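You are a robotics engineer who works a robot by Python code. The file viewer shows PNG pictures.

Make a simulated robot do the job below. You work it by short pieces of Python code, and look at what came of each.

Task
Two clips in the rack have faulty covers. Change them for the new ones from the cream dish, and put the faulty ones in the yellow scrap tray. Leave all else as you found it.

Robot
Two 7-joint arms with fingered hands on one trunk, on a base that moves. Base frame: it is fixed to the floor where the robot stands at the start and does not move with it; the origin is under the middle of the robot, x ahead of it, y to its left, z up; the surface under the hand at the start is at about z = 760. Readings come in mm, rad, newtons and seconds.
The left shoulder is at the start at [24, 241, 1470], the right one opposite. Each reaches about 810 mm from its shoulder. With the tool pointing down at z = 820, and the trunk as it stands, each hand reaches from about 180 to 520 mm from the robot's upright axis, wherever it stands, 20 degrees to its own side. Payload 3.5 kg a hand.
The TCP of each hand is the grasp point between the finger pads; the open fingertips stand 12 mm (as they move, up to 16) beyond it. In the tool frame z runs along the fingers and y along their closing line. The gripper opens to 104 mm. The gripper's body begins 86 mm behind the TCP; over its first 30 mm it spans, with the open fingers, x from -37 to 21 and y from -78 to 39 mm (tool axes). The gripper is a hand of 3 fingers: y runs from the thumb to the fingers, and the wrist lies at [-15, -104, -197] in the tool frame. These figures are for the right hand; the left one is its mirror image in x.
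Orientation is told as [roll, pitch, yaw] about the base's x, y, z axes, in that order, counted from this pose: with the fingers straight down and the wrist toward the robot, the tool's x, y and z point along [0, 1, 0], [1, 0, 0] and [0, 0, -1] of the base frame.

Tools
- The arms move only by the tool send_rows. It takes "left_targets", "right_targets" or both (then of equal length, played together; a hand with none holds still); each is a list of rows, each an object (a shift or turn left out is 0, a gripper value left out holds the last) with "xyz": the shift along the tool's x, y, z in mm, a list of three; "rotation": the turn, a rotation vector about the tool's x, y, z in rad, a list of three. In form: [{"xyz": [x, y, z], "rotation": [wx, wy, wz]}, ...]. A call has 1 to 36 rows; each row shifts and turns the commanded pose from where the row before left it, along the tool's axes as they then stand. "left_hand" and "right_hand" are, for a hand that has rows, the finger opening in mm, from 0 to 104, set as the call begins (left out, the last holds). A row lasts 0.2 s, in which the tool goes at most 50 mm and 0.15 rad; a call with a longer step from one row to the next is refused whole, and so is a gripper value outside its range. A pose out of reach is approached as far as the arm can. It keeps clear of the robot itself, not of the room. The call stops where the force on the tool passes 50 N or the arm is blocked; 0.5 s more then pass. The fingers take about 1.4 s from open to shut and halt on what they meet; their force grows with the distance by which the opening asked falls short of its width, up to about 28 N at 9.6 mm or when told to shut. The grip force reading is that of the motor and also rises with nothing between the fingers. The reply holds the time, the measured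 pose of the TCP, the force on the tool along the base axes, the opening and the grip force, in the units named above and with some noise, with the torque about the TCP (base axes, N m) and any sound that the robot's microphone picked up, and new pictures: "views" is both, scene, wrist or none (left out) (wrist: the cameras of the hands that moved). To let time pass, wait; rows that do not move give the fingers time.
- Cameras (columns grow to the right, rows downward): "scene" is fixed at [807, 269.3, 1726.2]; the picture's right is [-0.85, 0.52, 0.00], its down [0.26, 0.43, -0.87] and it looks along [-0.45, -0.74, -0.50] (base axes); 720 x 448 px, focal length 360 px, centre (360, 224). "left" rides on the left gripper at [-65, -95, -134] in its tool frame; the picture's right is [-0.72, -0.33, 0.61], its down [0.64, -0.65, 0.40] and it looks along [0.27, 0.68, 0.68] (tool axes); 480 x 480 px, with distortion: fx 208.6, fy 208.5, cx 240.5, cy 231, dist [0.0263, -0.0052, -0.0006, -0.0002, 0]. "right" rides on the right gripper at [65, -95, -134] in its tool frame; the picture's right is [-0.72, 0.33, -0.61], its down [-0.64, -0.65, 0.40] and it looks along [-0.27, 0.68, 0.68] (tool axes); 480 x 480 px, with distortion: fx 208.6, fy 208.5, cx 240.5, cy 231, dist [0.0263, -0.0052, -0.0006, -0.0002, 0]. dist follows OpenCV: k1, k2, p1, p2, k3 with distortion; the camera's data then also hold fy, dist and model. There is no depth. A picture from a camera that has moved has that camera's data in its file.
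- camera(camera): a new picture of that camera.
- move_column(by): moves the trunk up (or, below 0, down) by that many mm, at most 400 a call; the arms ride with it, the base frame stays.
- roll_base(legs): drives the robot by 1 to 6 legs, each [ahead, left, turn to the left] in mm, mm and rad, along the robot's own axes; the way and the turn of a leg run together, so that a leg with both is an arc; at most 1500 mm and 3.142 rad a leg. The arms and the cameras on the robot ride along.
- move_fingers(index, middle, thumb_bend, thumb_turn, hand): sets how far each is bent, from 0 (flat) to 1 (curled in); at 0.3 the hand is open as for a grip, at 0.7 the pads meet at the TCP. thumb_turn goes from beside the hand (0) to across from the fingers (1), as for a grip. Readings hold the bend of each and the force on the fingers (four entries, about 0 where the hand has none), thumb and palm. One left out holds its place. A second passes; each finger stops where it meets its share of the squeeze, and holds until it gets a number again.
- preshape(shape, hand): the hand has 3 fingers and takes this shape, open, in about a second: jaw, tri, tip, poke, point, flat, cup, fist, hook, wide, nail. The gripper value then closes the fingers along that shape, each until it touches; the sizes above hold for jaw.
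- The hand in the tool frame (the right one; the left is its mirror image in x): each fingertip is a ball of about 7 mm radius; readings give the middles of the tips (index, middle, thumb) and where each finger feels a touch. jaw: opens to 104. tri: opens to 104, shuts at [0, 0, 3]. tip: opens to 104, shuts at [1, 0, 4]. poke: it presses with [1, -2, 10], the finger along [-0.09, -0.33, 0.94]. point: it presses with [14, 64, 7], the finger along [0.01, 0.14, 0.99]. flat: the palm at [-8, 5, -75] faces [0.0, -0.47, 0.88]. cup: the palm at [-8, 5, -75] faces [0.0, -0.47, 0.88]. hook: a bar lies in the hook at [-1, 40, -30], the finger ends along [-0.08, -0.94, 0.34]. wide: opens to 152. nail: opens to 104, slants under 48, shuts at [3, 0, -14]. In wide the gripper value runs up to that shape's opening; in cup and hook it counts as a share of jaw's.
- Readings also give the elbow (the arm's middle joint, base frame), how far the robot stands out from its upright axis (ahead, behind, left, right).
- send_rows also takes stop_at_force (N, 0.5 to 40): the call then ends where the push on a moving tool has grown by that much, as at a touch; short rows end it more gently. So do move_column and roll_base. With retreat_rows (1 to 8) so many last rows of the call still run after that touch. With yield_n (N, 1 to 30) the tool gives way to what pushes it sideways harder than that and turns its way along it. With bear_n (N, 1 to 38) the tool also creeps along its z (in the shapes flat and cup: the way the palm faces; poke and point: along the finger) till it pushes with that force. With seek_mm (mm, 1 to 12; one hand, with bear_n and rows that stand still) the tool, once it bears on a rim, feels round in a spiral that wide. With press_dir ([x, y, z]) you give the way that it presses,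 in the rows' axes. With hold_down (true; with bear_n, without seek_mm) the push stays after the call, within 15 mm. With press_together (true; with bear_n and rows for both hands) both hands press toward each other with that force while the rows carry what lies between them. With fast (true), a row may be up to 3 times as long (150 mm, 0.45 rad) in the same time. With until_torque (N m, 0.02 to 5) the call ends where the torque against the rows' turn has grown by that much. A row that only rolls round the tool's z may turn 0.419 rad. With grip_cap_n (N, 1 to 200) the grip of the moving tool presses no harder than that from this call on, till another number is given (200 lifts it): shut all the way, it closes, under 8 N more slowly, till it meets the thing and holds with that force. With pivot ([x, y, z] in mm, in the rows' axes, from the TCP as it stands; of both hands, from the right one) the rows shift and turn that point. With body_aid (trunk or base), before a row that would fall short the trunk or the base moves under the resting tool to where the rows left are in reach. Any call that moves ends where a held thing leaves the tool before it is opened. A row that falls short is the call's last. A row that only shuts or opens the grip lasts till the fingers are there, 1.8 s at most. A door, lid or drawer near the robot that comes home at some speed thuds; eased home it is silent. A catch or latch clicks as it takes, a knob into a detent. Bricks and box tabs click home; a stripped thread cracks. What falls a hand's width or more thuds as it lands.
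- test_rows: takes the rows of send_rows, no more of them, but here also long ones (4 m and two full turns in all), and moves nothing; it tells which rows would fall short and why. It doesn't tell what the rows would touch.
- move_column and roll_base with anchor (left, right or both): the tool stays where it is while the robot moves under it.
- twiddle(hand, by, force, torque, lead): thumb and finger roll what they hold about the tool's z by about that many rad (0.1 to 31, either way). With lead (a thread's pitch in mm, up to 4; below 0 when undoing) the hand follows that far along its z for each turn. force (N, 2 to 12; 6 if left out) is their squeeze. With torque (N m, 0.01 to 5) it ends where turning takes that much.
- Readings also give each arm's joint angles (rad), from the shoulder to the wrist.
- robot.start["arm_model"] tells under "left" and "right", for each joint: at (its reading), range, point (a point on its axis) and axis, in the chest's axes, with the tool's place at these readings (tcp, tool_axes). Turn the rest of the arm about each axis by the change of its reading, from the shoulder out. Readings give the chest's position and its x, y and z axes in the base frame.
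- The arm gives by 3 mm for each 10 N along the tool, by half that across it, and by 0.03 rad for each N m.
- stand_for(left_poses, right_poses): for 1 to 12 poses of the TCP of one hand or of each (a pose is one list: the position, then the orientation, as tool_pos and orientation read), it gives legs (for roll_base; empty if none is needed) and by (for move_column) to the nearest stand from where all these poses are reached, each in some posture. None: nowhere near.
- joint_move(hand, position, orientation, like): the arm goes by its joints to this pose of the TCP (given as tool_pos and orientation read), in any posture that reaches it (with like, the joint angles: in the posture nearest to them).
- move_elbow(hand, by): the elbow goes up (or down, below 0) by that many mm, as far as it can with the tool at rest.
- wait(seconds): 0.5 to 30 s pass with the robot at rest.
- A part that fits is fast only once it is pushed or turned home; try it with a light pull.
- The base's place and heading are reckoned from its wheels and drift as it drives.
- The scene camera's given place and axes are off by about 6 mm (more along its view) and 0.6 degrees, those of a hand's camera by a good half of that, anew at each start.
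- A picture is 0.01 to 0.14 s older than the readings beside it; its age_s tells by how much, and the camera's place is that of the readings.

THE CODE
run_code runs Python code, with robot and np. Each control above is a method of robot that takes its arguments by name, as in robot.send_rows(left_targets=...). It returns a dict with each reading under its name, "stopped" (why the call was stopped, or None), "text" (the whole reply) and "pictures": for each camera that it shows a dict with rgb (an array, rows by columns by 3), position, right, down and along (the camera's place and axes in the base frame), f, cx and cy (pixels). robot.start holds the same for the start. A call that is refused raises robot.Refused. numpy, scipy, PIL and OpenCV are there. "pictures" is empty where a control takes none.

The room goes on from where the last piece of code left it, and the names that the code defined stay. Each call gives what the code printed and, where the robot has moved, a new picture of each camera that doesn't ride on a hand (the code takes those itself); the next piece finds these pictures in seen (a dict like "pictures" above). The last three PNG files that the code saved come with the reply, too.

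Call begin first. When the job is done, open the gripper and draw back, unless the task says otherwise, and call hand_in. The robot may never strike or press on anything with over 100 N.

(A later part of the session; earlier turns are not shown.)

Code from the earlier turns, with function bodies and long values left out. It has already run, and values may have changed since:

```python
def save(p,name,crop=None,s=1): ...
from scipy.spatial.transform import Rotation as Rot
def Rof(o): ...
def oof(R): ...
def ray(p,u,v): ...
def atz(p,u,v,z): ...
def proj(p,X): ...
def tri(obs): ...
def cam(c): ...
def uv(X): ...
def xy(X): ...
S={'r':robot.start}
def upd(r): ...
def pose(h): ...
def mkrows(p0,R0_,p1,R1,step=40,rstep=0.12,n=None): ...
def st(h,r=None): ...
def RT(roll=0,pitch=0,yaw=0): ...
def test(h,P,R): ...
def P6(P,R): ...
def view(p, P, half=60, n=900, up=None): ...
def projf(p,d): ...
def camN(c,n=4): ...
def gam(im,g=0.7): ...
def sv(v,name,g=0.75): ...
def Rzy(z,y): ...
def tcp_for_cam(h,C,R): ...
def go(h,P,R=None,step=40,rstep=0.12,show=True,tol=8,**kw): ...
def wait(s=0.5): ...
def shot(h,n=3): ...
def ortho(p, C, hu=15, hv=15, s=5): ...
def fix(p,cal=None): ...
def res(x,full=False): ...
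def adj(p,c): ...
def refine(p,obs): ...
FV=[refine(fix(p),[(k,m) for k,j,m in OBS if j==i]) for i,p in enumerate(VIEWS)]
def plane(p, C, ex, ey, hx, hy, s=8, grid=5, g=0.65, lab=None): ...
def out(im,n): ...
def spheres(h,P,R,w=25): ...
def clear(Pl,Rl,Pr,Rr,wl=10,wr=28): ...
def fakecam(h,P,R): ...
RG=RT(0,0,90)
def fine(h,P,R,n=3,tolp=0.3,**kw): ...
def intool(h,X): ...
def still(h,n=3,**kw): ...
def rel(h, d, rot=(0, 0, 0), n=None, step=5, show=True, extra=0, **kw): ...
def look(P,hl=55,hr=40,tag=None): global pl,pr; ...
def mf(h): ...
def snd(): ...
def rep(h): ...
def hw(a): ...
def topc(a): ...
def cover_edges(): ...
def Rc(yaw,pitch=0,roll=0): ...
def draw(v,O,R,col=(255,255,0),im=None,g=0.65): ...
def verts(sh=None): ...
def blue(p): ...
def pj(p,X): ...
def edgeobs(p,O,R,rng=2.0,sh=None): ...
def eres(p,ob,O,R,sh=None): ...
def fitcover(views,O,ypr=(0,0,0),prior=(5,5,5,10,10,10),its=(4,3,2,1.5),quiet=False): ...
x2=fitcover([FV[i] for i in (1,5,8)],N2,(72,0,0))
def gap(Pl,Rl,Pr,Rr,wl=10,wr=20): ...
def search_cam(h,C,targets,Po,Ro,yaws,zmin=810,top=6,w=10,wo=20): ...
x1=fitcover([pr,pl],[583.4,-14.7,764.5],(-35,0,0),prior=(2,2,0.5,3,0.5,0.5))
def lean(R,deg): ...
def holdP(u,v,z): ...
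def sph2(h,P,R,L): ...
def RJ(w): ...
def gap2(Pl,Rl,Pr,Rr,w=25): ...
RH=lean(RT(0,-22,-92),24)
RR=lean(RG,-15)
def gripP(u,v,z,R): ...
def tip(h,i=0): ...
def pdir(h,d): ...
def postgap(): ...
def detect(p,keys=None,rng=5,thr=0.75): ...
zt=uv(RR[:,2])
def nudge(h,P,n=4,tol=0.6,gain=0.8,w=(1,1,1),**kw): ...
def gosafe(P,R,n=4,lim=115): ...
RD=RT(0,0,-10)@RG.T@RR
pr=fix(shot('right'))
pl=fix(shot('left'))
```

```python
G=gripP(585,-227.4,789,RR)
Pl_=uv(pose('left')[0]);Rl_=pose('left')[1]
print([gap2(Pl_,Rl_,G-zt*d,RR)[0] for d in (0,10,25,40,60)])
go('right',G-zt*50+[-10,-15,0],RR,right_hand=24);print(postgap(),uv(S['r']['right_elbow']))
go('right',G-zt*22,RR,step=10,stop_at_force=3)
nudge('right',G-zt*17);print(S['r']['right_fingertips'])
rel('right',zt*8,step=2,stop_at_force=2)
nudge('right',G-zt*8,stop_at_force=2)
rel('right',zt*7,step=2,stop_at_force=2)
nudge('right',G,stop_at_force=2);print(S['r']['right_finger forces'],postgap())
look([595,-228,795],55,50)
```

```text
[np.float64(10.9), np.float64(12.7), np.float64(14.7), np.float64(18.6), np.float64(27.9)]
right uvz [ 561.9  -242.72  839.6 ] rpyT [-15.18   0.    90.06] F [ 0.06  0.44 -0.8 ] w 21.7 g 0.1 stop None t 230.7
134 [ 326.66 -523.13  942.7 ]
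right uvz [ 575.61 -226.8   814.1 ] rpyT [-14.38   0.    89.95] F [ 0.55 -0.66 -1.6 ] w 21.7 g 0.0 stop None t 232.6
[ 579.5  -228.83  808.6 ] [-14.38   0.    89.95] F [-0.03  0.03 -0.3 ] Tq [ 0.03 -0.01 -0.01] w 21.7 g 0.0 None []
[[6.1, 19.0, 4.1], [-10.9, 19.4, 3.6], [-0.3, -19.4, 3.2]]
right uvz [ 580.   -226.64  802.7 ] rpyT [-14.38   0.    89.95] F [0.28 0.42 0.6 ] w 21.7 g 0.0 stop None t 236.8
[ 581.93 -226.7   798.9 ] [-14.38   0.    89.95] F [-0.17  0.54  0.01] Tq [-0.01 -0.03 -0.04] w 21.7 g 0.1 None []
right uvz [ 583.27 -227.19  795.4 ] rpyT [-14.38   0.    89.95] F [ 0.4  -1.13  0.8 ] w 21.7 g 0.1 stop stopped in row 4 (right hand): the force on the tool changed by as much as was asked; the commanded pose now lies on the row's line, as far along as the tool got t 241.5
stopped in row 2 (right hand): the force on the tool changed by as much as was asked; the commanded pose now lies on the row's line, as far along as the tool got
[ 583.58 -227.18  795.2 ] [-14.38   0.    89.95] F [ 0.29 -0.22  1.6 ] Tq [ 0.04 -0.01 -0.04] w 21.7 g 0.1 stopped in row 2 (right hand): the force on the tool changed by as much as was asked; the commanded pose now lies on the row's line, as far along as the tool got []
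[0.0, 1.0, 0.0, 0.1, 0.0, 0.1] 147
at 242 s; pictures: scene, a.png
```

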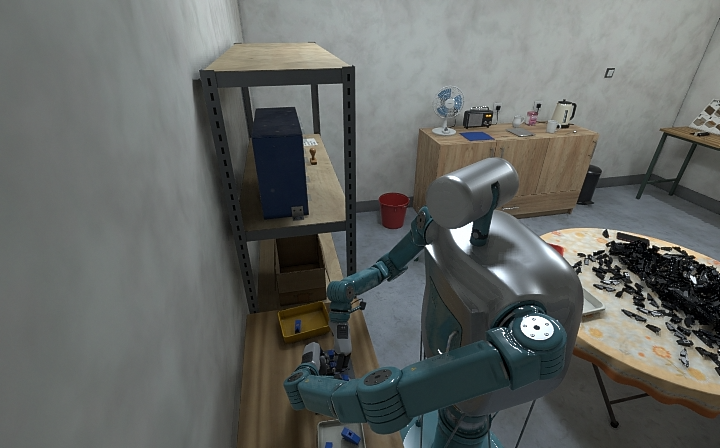

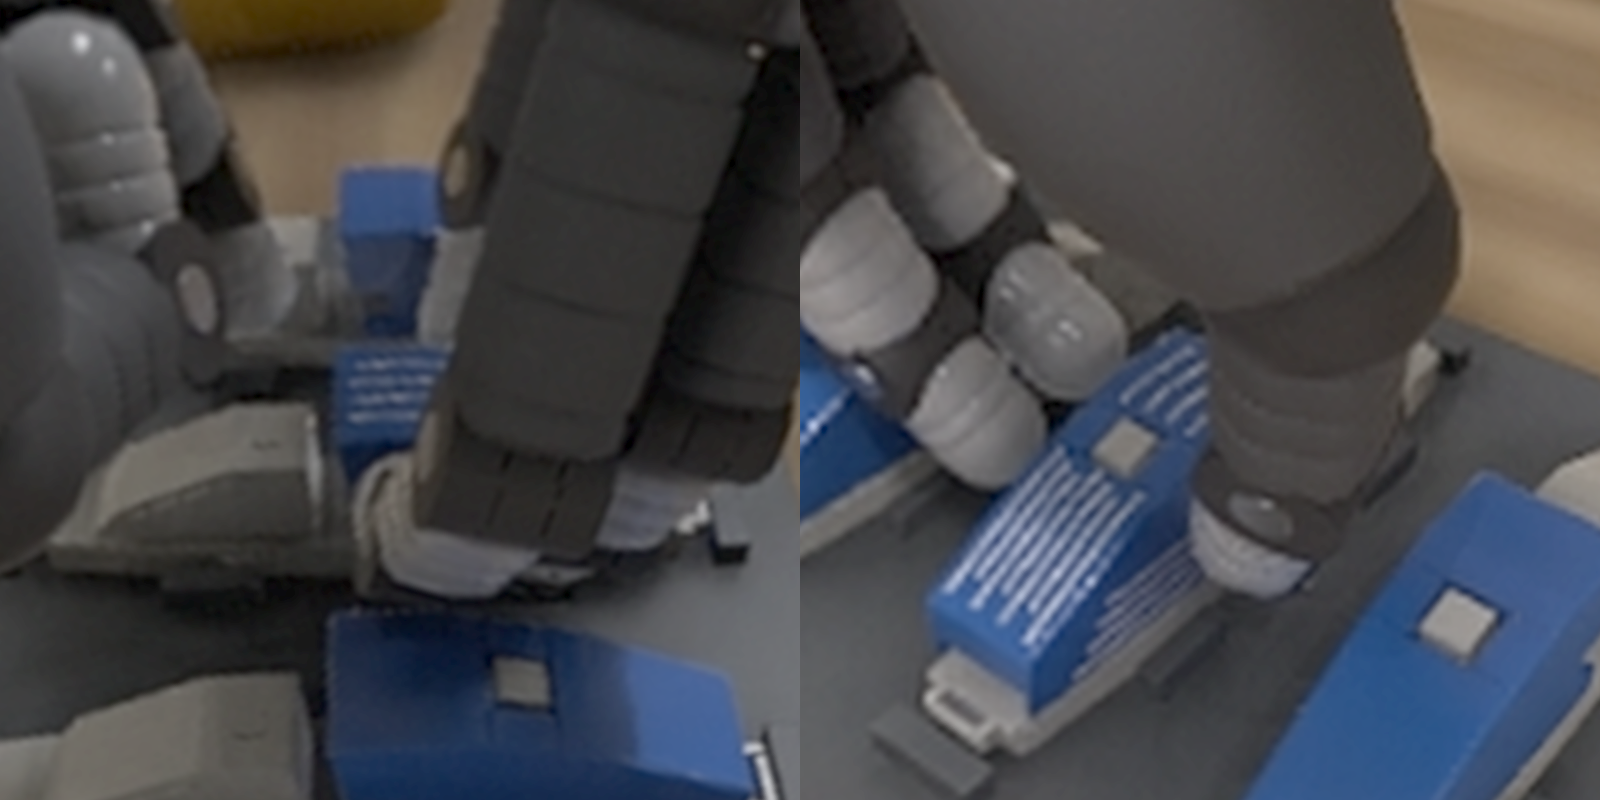

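```python
wait();print(S['r']['right_fingertips'],S['r'].get('right_touch'),S['r']['right_finger forces']);rep('right')
p0,Ra=pose('right')
for t in S['r'].get('right_touch') or []:
    if t is not None:print(uv(p0+Ra@np.array(t)))
print([tip('right',i) for i in range(3)])
```

```text
[[6.1, 19.0, 4.1], [-10.9, 19.4, 3.6], [-0.3, -19.4, 3.2]] [None, [-8.6, 37.3, 1.2], None] [0.0, 1.0, 0.0, 0.1, 0.1, 0.0]
[ 583.68 -227.15  795.2 ] [-14.38   0.    89.95] F [ 0.3  -0.39  0.83] Tq [ 0.04 -0.04 -0.01] w 22.1 g 0.1 None []
[ 592.34 -189.86  796.17]
[array([ 578.81, -208.15,  789.71]), array([ 595.15, -207.76,  794.42]), array([ 584.75, -246.55,  792.17])]
at 243 s; pictures: scene
```

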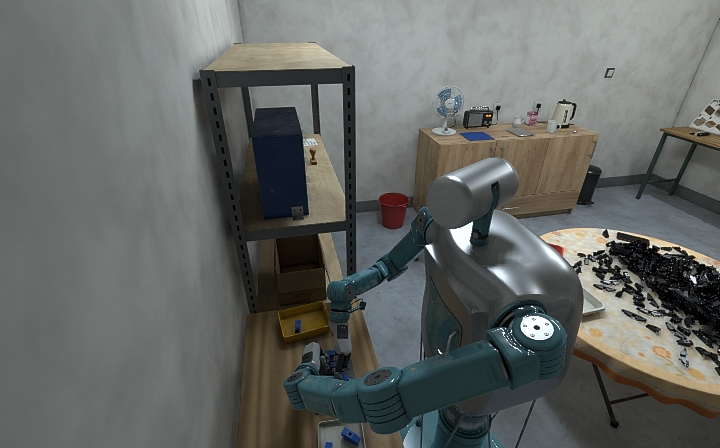

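```python
rel('right',[0,-2,0],extra=2,show=False);rep('right');print(S['r'].get('right_touch'))
rel('right',[0,0,-2],step=1,stop_at_force=1.5,extra=2,show=False);rep('right');print(S['r'].get('right_touch'))
still('right',4,right_hand=0,grip_cap_n=6);rep('right');print(S['r']['right_fingertips'],S['r'].get('right_touch'),S['r']['right_finger forces'])
print([tip('right',i) for i in range(3)])
look([595,-228,795],55,50)
```

```text
[ 582.69 -228.56  795.4 ] [-14.38   0.    89.95] F [-0.48  0.38 -0.33] Tq [-0.01 -0.01  0.  ] w 22.5 g 0.0 None []
None
[ 582.84 -228.4   793.5 ] [-14.38   0.    89.95] F [-0.13  0.38  0.3 ] Tq [ 0.   -0.01  0.03] w 22.3 g 0.0 stopped in row 3 (right hand): the force on the tool changed by as much as was asked; the commanded pose now lies on the row's line, as far along as the tool got []
None
[ 582.91 -228.27  793.6 ] [-14.38   0.    89.95] F [-0.01  0.36  0.02] Tq [ 0.05 -0.    0.03] w 14.1 g 5.8 None []
[[6.3, 14.0, 4.0], [-11.1, 15.0, 4.1], [-0.2, -15.1, 2.9]] [[5.8, 9.3, 4.2], [-11.7, 8.7, 4.0], [-0.2, -10.5, 3.1]] [4.2, 1.9, 0.0, 0.1, 5.7, 0.0]
[array([ 577.81, -214.27,  788.16]), array([ 594.69, -213.28,  792.39]), array([ 583.8 , -243.37,  790.84])]
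at 246 s; pictures: scene, a.png
```

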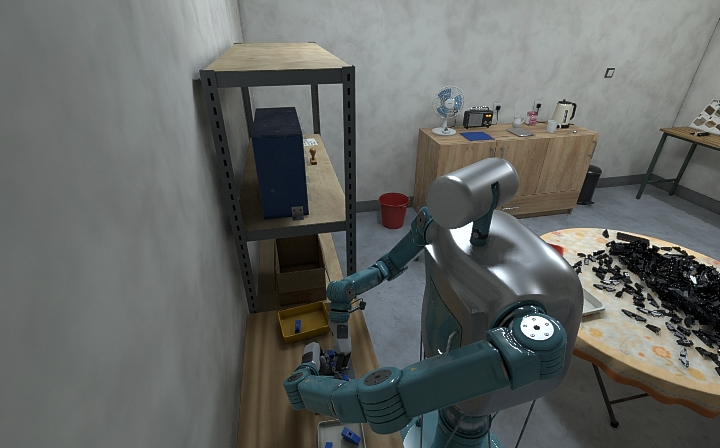

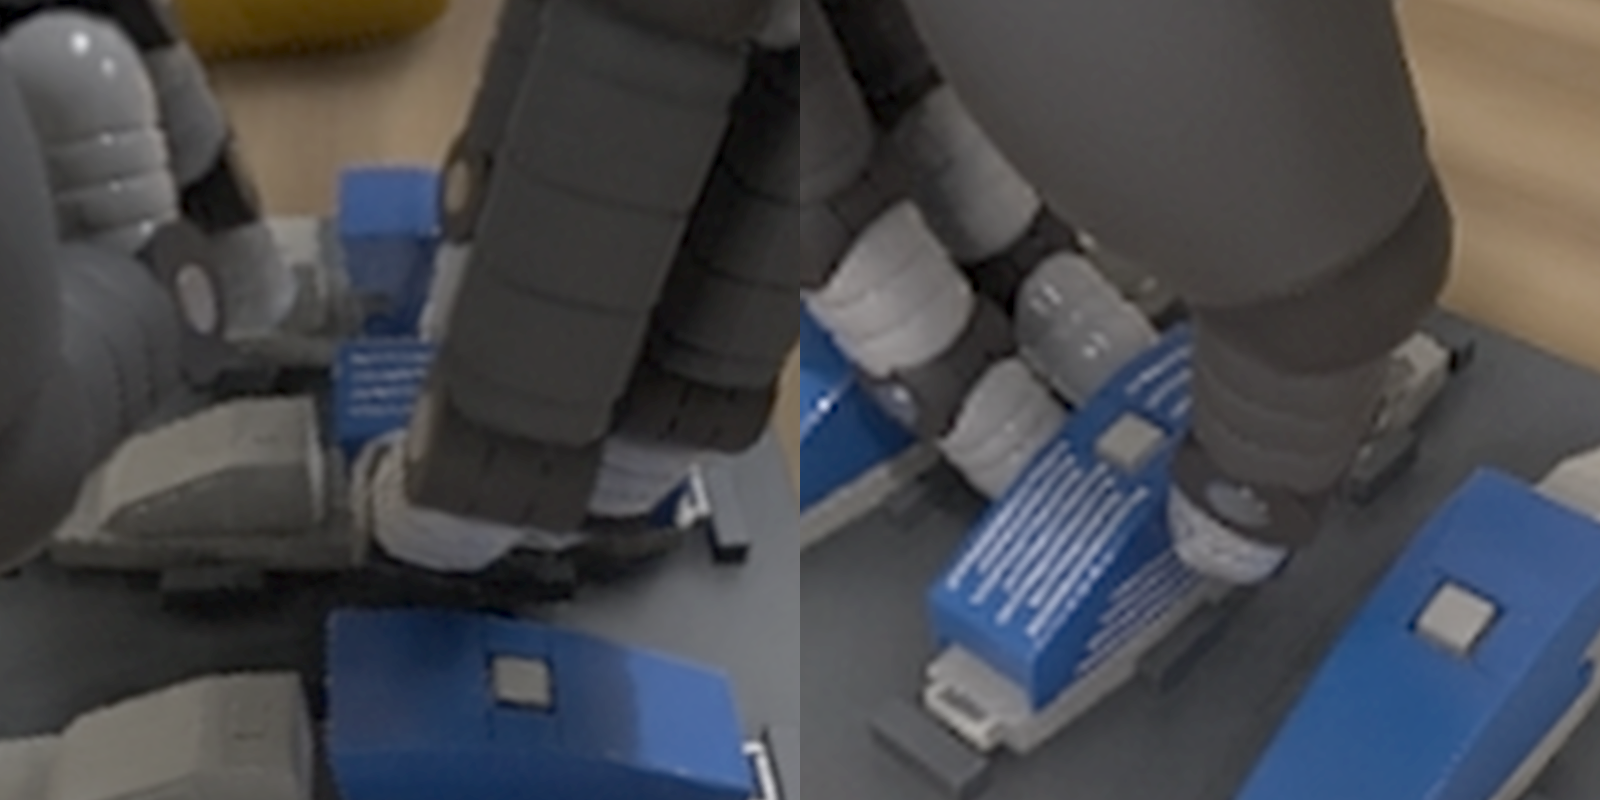

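```python
def tipto(P,n=4,tol=0.9,w=(1,1,1)):
    for i in range(n):
        e=(np.array(P)-tip('left'))*w
        if np.linalg.norm(e)<tol:break
        r=rel('left',e*0.85,extra=2,show=False,step=3,stop_at_force=2.5)
        if r['stopped']:print('touch');break
    print('tip',tip('left'))
tipto([615.5,-227.3,802]);tipto([615.5,-227.3,797.5])
r=still('left',12,bear_n=15,hold_down=True,press_dir=pdir('left',[0,0,-1]));rep('left');print(tip('left'),r.get('left_touch'),r['left_finger forces'])
still('right',3,right_hand=0,grip_cap_n=22);rep('right');rep('left');print(tip('left'))
look([595,-228,795],55,50)
```

```text
tip [ 615.36 -226.88  803.04]
tip [ 613.95 -228.32  798.44]
[ 618.6  -225.52  795.  ] [-26.01 -21.14 -82.4 ] F [-1.73  2.15 13.4 ] Tq [-0.05  0.02  0.  ] w 0.1 g 0.1 None []
[ 616.24 -225.29  793.62] [[3.1, 1.7, 8.8], None, None] [15.1, 0.0, 0.0, 0.1, 0.0, 0.1]
[ 583.79 -228.38  795.1 ] [-14.73  -0.11  89.83] F [ 2.23 -0.18  0.27] Tq [ 0.01 -0.03 -0.07] w 10.9 g 21.6 None []
[ 618.72 -224.95  794.9 ] [-26.01 -21.14 -82.4 ] F [-2.3   3.37 15.11] Tq [-0.03  0.05 -0.01] w 0.1 g 0.1 None []
[ 615.29 -225.87  793.7 ]
at 257 s; pictures: scene, a.png
```

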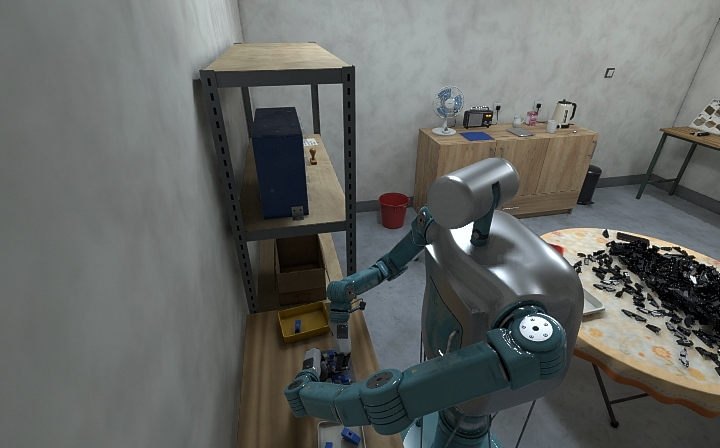

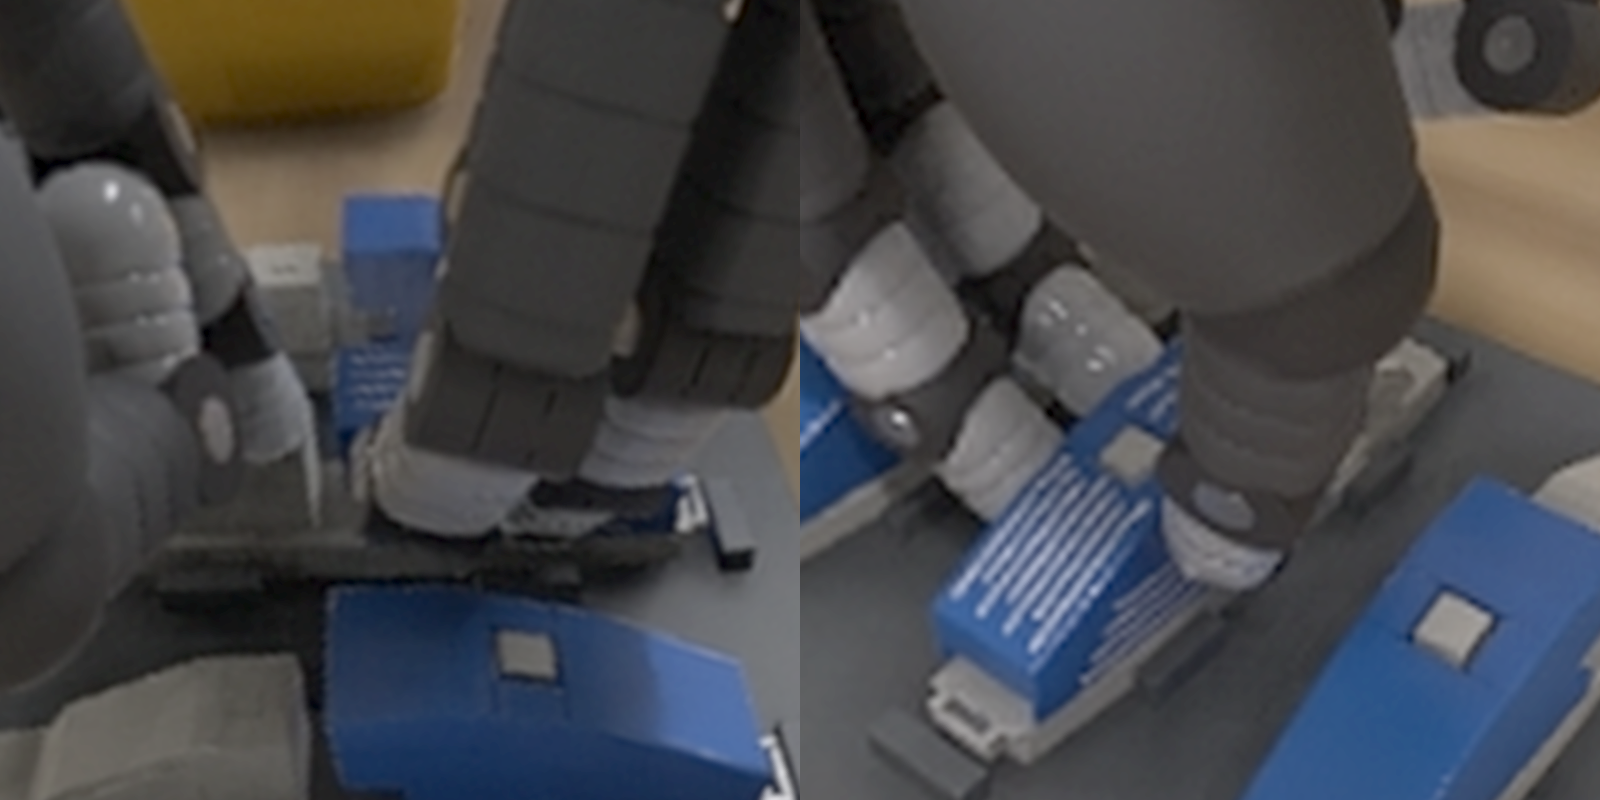

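```python
popped=False
for i in range(7):
    rel('right',[0,0,1],extra=2,show=False);rep('right');print('   L',tip('left'),mf('left'))
    if snd():popped=True;break
    if abs(mf('right')[2])>12:break
if popped:
    rel('right',[0,0,4],step=2,extra=2,show=False);rep('right')
look([595,-228,795],55,50)
```

```text
[ 583.57 -228.35  795.4 ] [-14.67  -0.11  89.83] F [ 1.59 -0.21 -1.63] Tq [ 0.03 -0.02 -0.07] w 10.8 g 21.9 None []
   L [ 618.56 -230.08  793.19] [ 0.16  2.67 11.57]
[ 583.24 -227.73  793.9 ] [-14.55  -0.17  89.89] F [ 0.38  0.13 -4.38] Tq [0.05 0.02 0.04] w 10.4 g 22.0 None []
   L [ 616.44 -230.85  793.01] [ 0.47  2.22 14.54]
[ 582.85 -228.71  794.9 ] [-14.61  -0.06  89.89] F [-0.04  0.17 -0.12] Tq [ 0.   -0.03 -0.04] w 10.3 g 21.8 None ['heard: pop']
   L [ 615.86 -229.77  793.04] [ 0.86  1.03 14.49]
[ 582.65 -227.83  800.8 ] [-14.61  -0.17  89.89] F [-0.04  0.11 -0.05] Tq [0.01 0.   0.03] w 10.3 g 21.8 None []
at 262 s; pictures: scene, a.png
```

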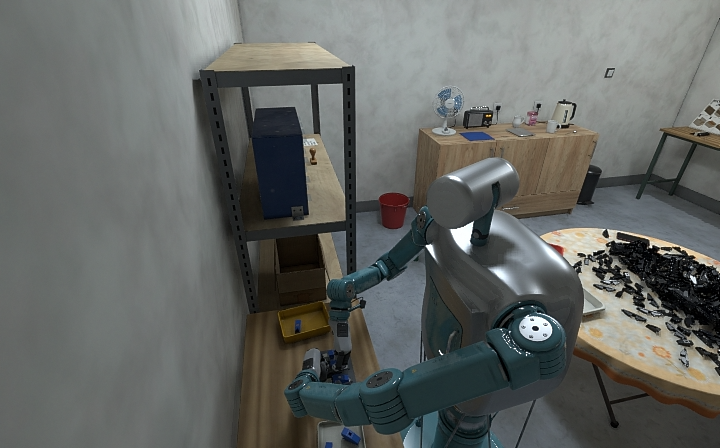

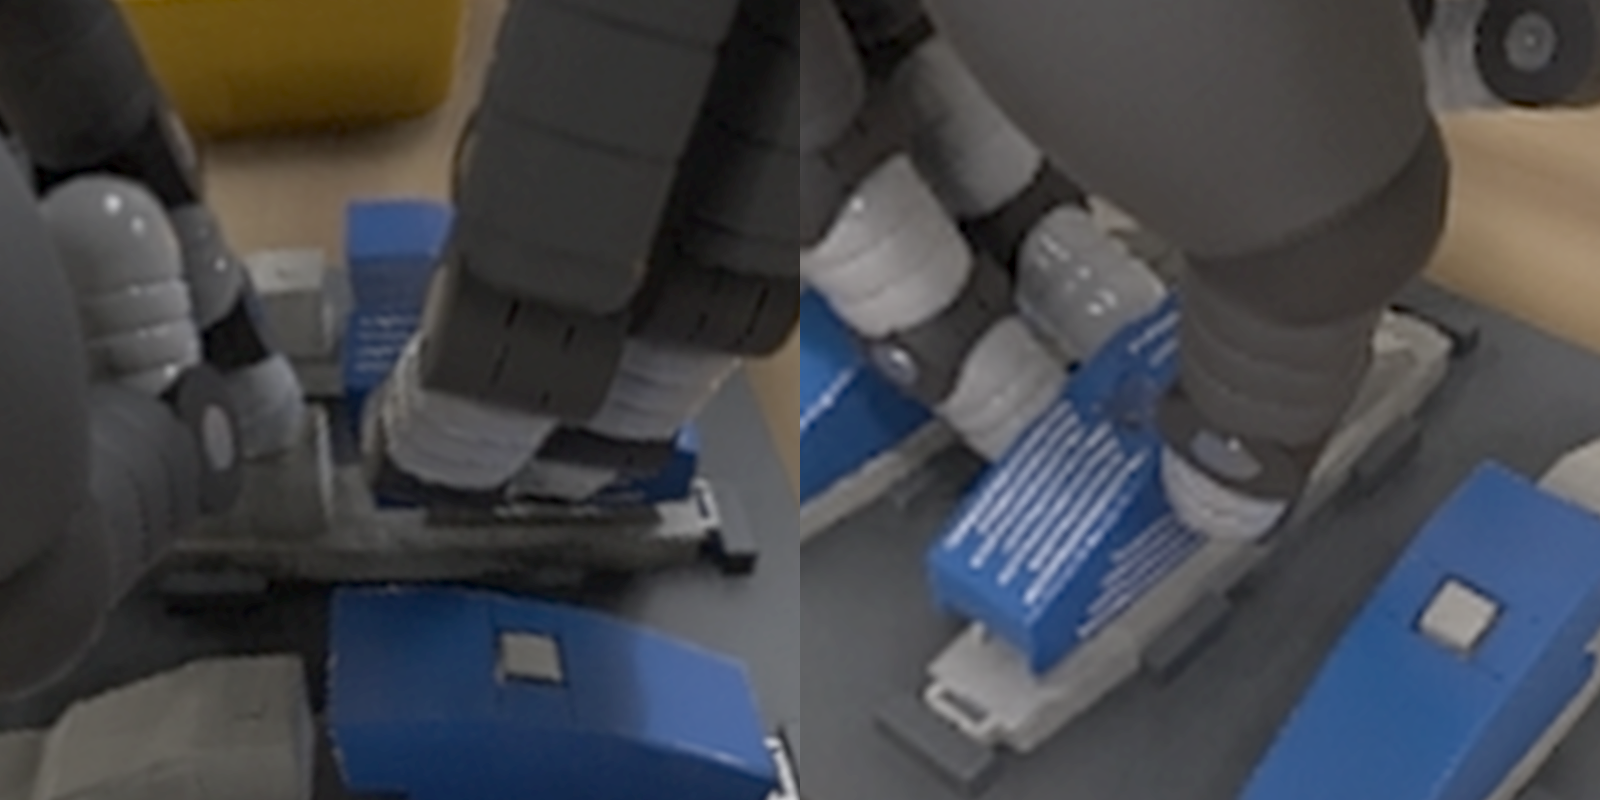

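```python
rel('right',[0,0,20],step=3,stop_at_force=4)
rel('right',[-20,0,20],step=8)
rel('left',[0,0,8],step=2);rel('left',[5,0,30],step=6)
look([590,-228,785],55,55,'a')
go('left',[620,-90,880],RT(0,-22,-70))
gosafe([580,-250,865],RT(0,0,40),2)
gosafe([620,-330,860],RD,2)
gosafe([640,-435,850],RD,2)
pr=fix(shot('right'));save(pr,'b.png',s=2)
```

```text
right uvz [ 583.23 -228.58  820.3 ] rpyT [-14.61  -0.17  89.89] F [0.81 0.71 0.  ] w 10.3 g 21.8 stop None t 264.2
right uvz [ 561.85 -228.65  840.9 ] rpyT [-14.61  -0.17  89.89] F [ 0.24 -1.29  0.7 ] w 10.8 g 22.1 stop None t 265.7
left uvz [ 617.11 -225.51  795.3 ] rpyT [-25.67 -20.74 -82.57] F [1.25 0.97 2.1 ] w 0.1 g 0.1 stop None t 267.2
left uvz [ 622.49 -225.43  825.3 ] rpyT [-25.61 -20.63 -82.57] F [ 0.15  0.79 -0.5 ] w 0.1 g 0.1 stop None t 269.0
left uvz [619.69 -90.36 878.  ] rpyT [ -0.06 -22.17 -69.91] F [ 0.44 -0.06  0.5 ] w 0.1 g 0.0 stop None t 270.5
[ 571.67 -240.05  852.5 ] elbow [ 323.21 -499.97  930.1 ] 153
[ 580.58 -250.06  864.9 ] elbow [ 317.81 -471.24  909.9 ] 173
[ 599.84 -290.25  862.9 ] elbow [ 319.66 -451.42  904.6 ] 190
[ 619.69 -328.76  859.7 ] elbow [ 340.96 -424.78  906.  ] 198
[ 629.31 -381.65  854.8 ] elbow [ 331.2  -459.24  910.1 ] 172
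[ 641.05 -434.86  849.2 ] elbow [ 318.23 -486.35  917.3 ] 143
at 278 s; pictures: scene, a.png, b.png
```

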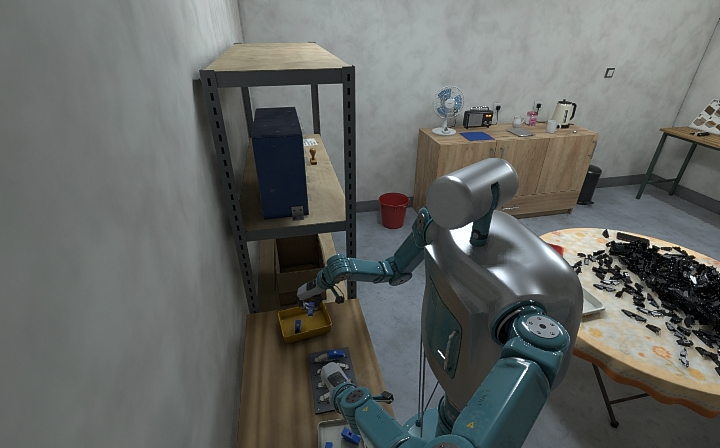

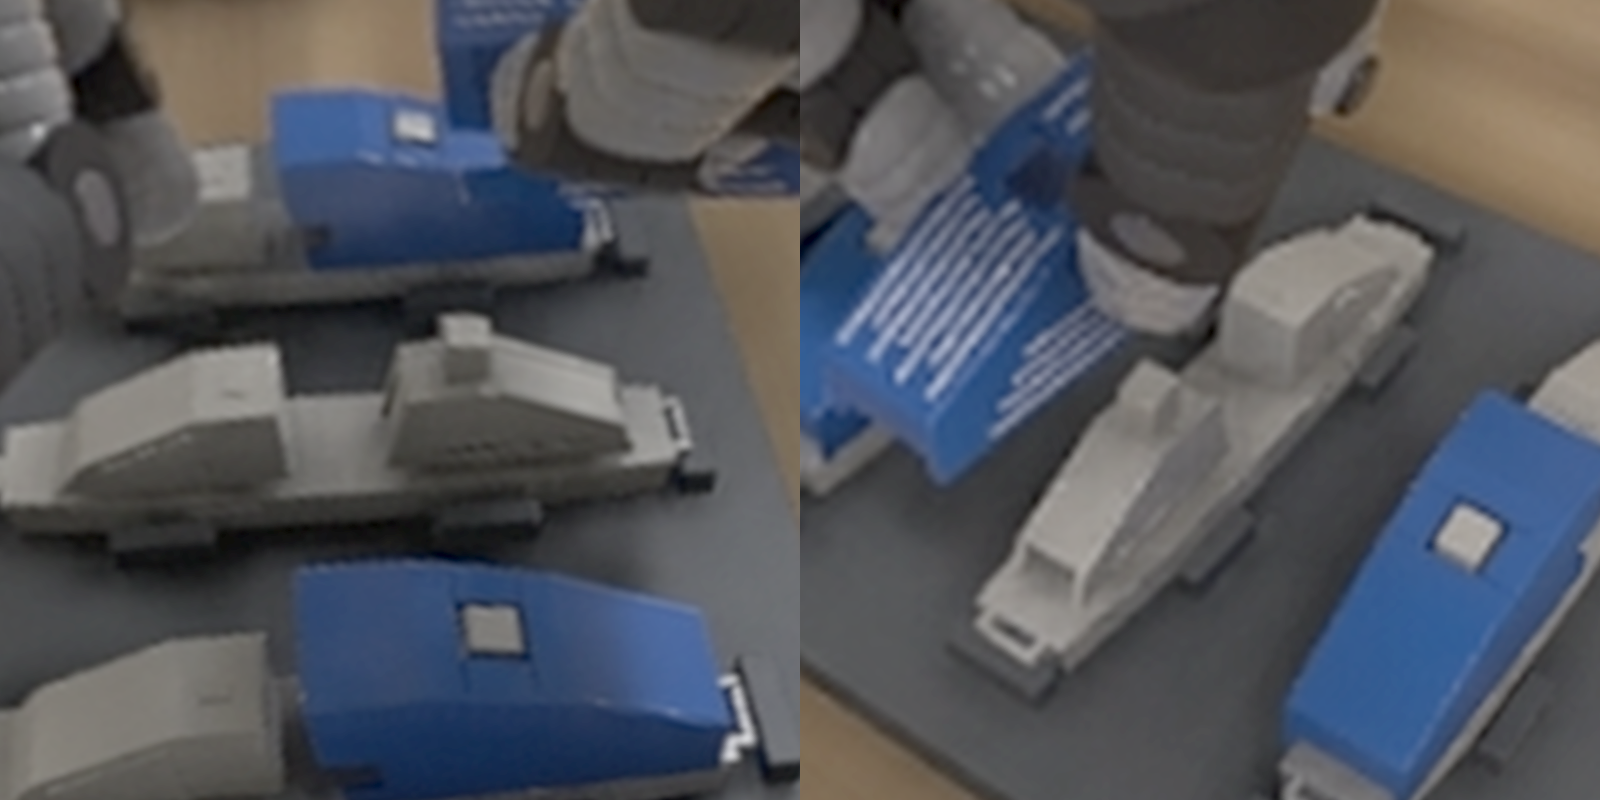

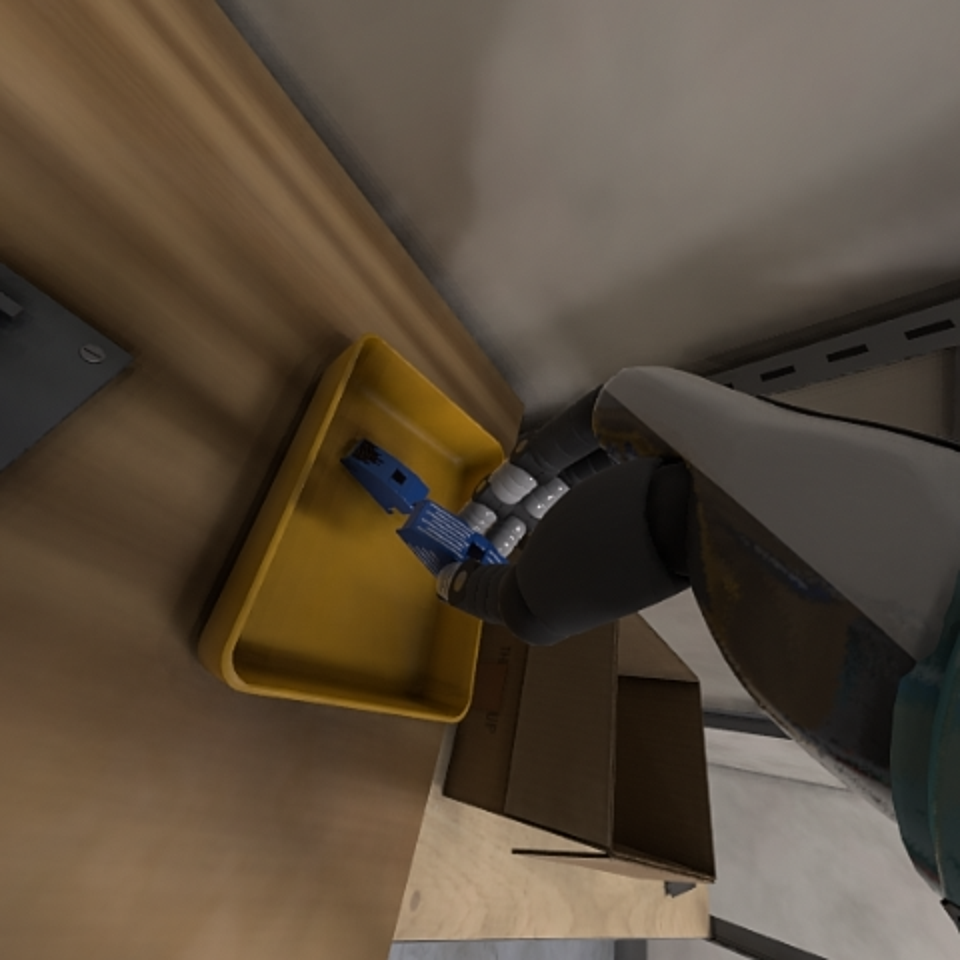

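```python
go('right',[639,-438,797],RD,step=10,stop_at_force=3);print(postgap(),uv(S['r']['right_elbow']))
for i in range(3):
    rel('right',[0,0,-(pose('right')[0][2]-774)],step=1.5,stop_at_force=2);print(S['r'].get('right_touch'))
    if S['r']['stopped'] and pose('right')[0][2]<786:break
if pose('right')[0][2]<786:
    still('right',5,right_hand=27);rep('right')
    rel('right',[0,0,70],step=10)
pr=fix(shot('right'));save(pr,'a.png',s=2)
```

```text
right uvz [ 637.97 -438.17  798.  ] rpyT [-14.78   0.23 -10.09] F [ 0.35 -0.41 -0.4 ] w 11.1 g 22.2 stop None t 281.2
148 [ 294.53 -483.42  911.2 ]
right uvz [ 637.93 -437.44  782.4 ] rpyT [-14.78   0.23 -10.09] F [-0.32 -0.    0.3 ] w 11.0 g 22.1 stop stopped in row 12 (right hand): the force on the tool changed by as much as was asked; the commanded pose now lies on the row's line, as far along as the tool got t 284.1
[[5.4, 9.2, 3.3], [-11.1, 9.0, 4.2], [-0.8, -8.9, 3.5]]
[ 638.06 -437.5   782.2 ] [-14.78   0.23 -10.09] F [-0.23 -0.18  0.16] Tq [-0.03 -0.04 -0.04] w 24.8 g 0.1 None []
right uvz [ 638.32 -438.25  852.6 ] rpyT [-14.73   0.29  -9.98] F [-0.47 -0.17  1.1 ] w 24.8 g 0.0 stop None t 287.9
at 288 s; pictures: scene, a.png
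```

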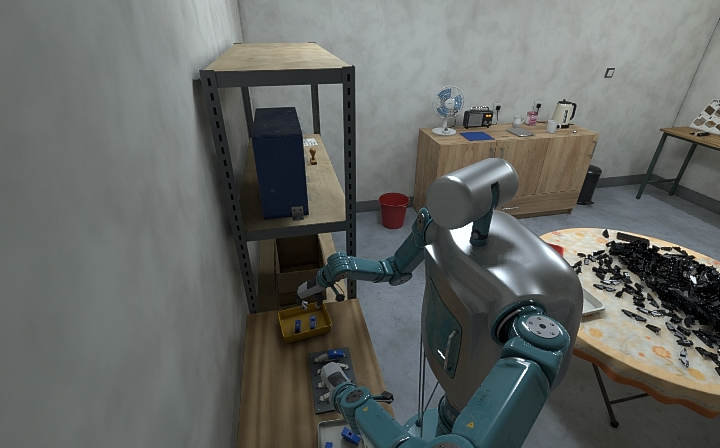

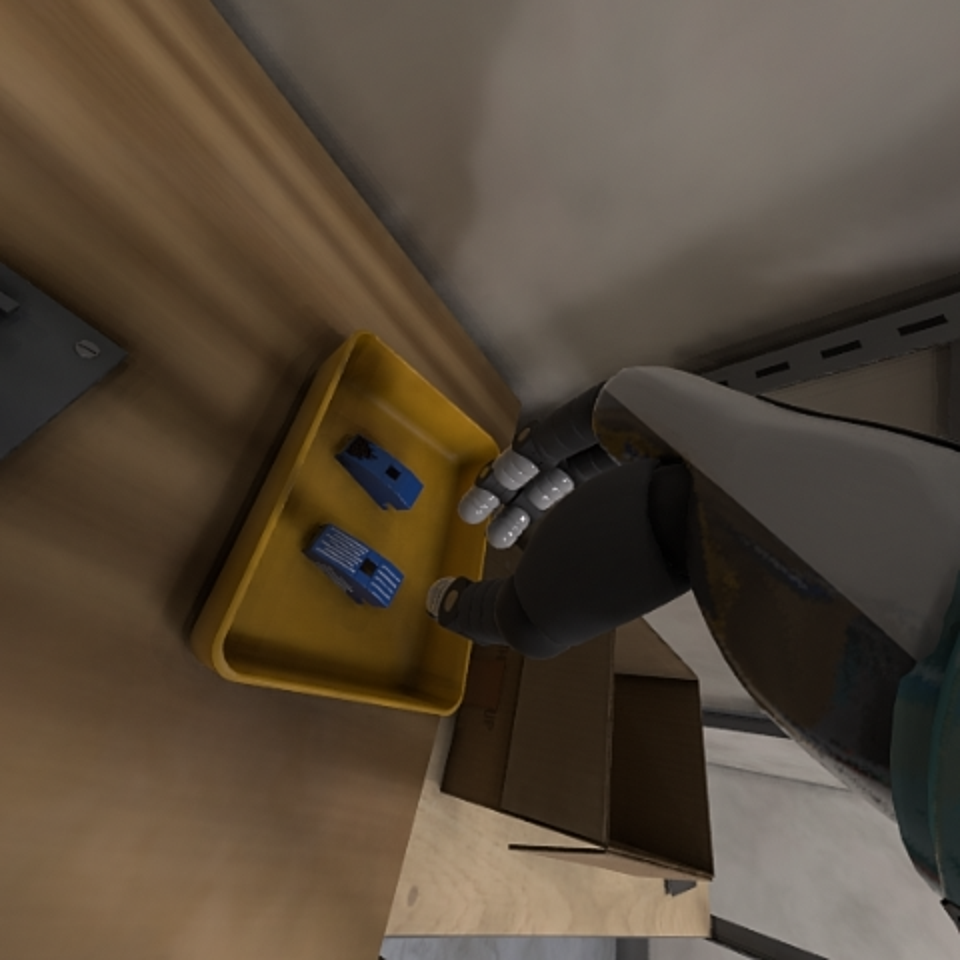

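```python
gosafe([600,-300,870],RT(0,0,20),2)
go('left',[640,-20,870],RT(0,-10,-50))
upd(robot.preshape(shape='jaw',hand='left'));still('left',5,left_hand=10)
DV=[]
for P,R in [([690,-20,835],RT(0,0,-70)),([690,60,840],RT(0,-10,-20))]:
    go('left',P,R);wait();DV.append(fix(shot('left')))
x2=fitcover(DV,x2[:3],x2[3:],prior=(3,3,2,5,2,2));x1=fitcover(DV,x1[:3],x1[3:],prior=(3,3,3,5,2,2))
out(np.hstack([plane(q,[625,10,777],[0,-1,0],[1,0,0],60,70,4.4,grid=10) for q in DV+[FV[8]]]),'a.png')
out(np.hstack([draw(view(q,x2[:3]+[0,0,10],45,800),x2[:3],Rc(*x2[3:])) for q in DV]),'b.png')
```

```text
[ 618.13 -370.31  861.1 ] elbow [ 309.18 -479.88  913.2 ] 158
[ 600.69 -298.43  870.  ] elbow [ 311.41 -465.96  910.  ] 174
left uvz [642.05 -18.96 871.1 ] rpyT [ -0.17  -9.85 -50.2 ] F [ 0.26 -0.76  0.1 ] w 0.1 g 0.0 stop None t 291.3
left uvz [687.89 -19.75 835.2 ] rpyT [  0.23  -0.23 -69.57] F [ 0.63  0.01 -0.5 ] w 8.8 g 0.0 stop None t 296.2
left uvz [691.21  60.03 839.8 ] rpyT [ -0.29  -9.68 -20.  ] F [-0.21 -0.6  -0.1 ] w 8.9 g 0.1 stop None t 301.1
fit [648.76  10.98 758.45  72.24   7.5    4.07] sd [0.3  0.46 1.01 0.77 1.61 1.72] n [40, 62] rms 0.49
fit [584.29 -13.91 771.59 -36.7   -6.5   -2.17] sd [0.18 0.12 0.48 0.37 1.12 0.51] n [77, 17] rms 0.28
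at 302 s; pictures: scene, a.png, b.png
```

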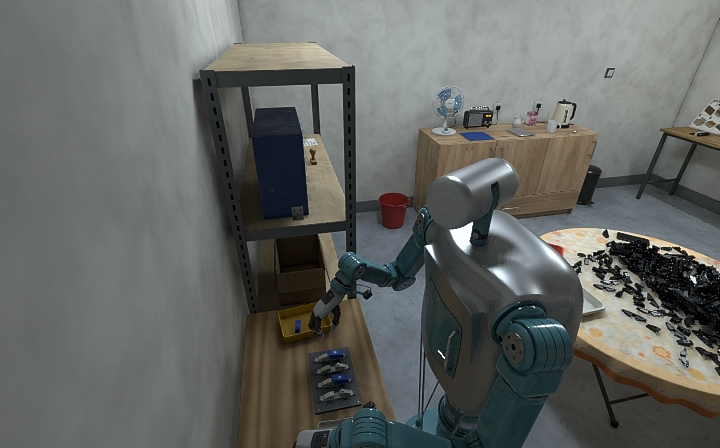

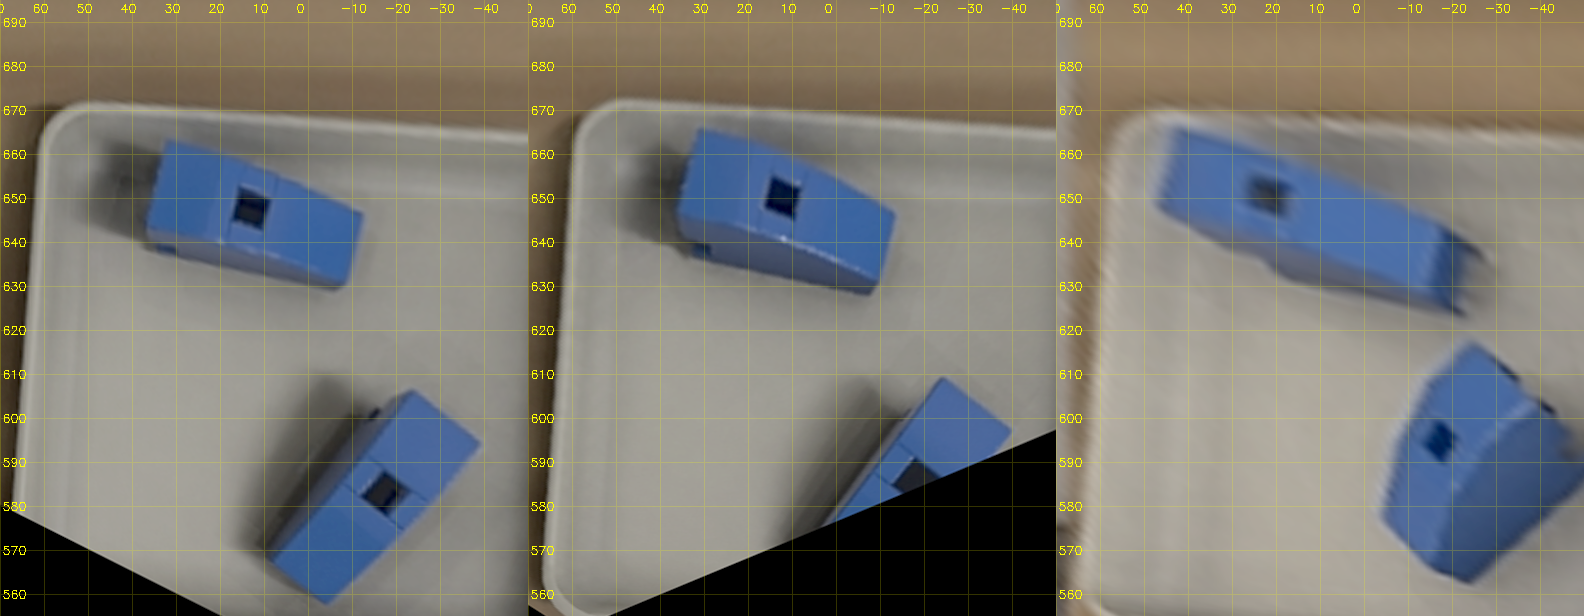

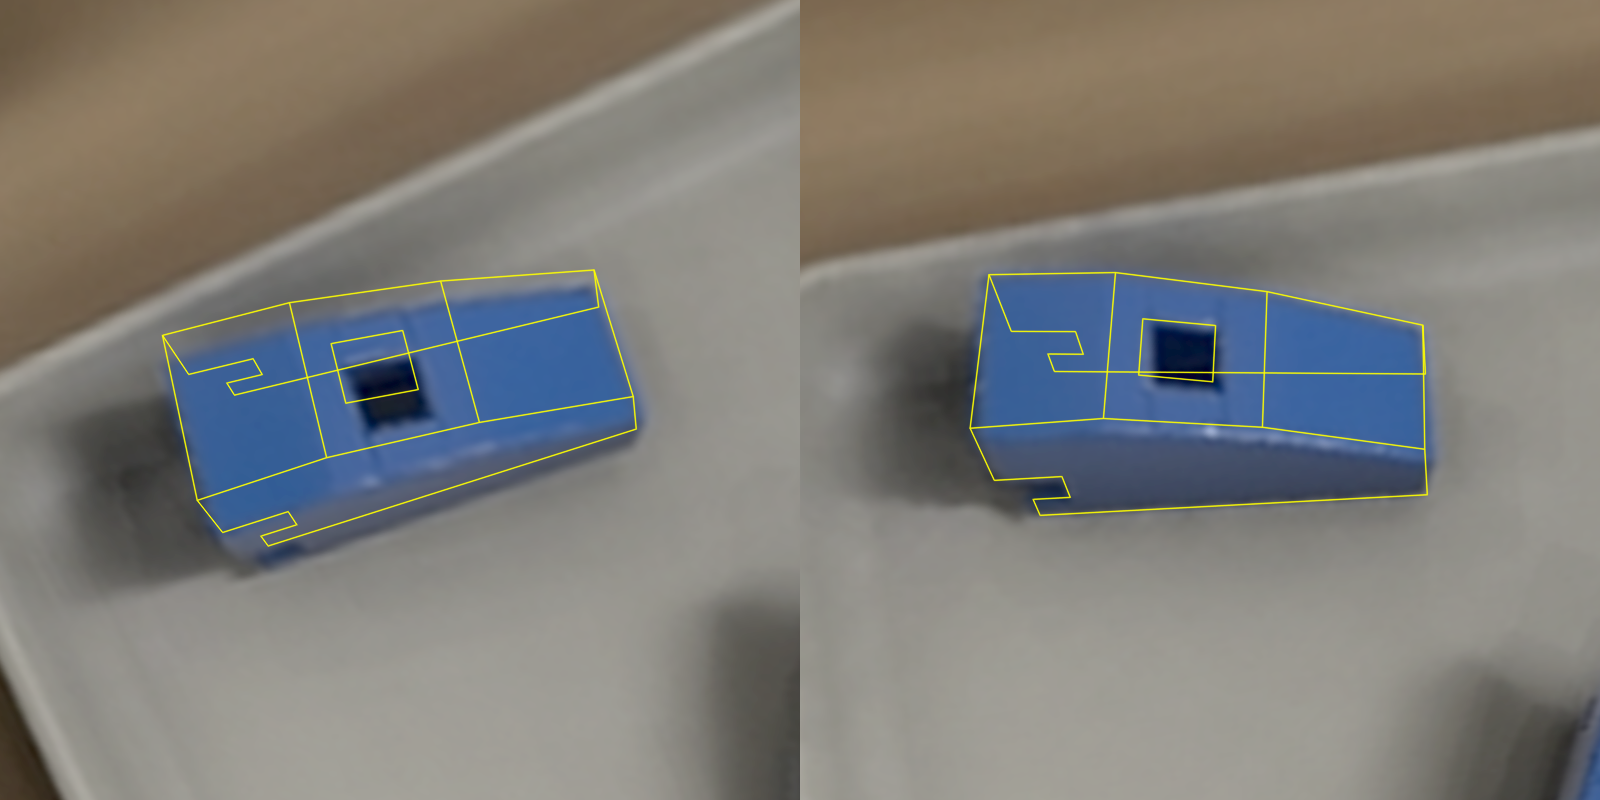

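```python
FLAT=(3,3,0.2,5,0.2,0.2)
for q in DV:
    fitcover([q],[583,-14,764.3],(-37,-0.5,0),prior=FLAT);fitcover([q],[647,15,764.3],(74,-0.5,0),prior=FLAT)
go('left',[640,140,880],RT(0,-35,-40))
RL=RG.T@lean(RG,-12)
def graspPose(O,yaw,a=1.5,c=12.5):
    R=RT(0,0,yaw+90)@RL
    return gripP(*(np.array(O)+Rc(yaw)@[a,0,c]),R),R
G,R1=graspPose([583.2,-14,764.3],-37);z1=uv(R1[:,2])
gosafe([590,-150,870],RT(0,0,40),2)
go('right',G-z1*60,R1,right_hand=27)
go('right',G-z1*28,R1,step=10);wait()
pr=fix(shot('right'));pl=fix(shot('left'))
x1=fitcover([pr],[583,-14,764.3],(-37,-0.5,0),prior=FLAT);fitcover([pl],[583,-14,764.3],(-37,-0.5,0),prior=FLAT)
out(np.hstack([draw(view(q,x1[:3]+[0,0,10],50,800),x1[:3],Rc(*x1[3:])) for q in (pl,pr)]),'a.png')
```

```text
fit [582.19 -17.04 764.27 -39.62  -0.52  -6.7 ] sd [0.11 0.14 0.21 0.31 0.2  0.48] n [59] rms 1.68
fit [645.7   13.84 764.3   76.14  -0.51   0.02] sd [0.09 0.15 0.2  0.4  0.2  0.19] n [50] rms 0.40
fit [583.74 -17.48 764.3  -38.82  -0.5   -0.02] sd [0.09 0.09 0.2  0.29 0.2  0.2 ] n [46] rms 0.16
fit [646.46  13.29 765.11  75.84  -0.41  -0.04] sd [0.29 0.16 0.62 0.29 0.26 0.21] n [64] rms 0.25
left uvz [639.34 139.76 880.4 ] rpyT [  0.63 -35.07 -40.12] F [ 0.7  -0.18  0.3 ] w 8.9 g 0.0 stop None t 303.1
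[ 595.8  -223.33  870.9 ] elbow [ 333.98 -434.22  904.2 ] 195
[ 590.18 -151.02  869.9 ] elbow [ 368.55 -404.95  910.5 ] 197
right uvz [571.53  -6.99 839.1 ] rpyT [-11.92  -0.34  53.28] F [0.25 0.19 0.7 ] w 24.8 g 0.1 stop None t 306.4
right uvz [578.24 -11.32 807.2 ] rpyT [-12.09  -0.17  52.76] F [0.16 0.16 0.7 ] w 24.8 g 0.0 stop None t 307.6
fit [584.45 -13.25 764.29 -37.88  -0.49  -0.01] sd [0.43 0.31 0.2  0.44 0.2  0.2 ] n [36] rms 0.14
fit [585.68 -17.04 764.33 -38.57  -0.51   0.01] sd [0.3  0.36 0.2  0.42 0.2  0.2 ] n [39] rms 0.14
at 308 s; pictures: scene, a.png
```

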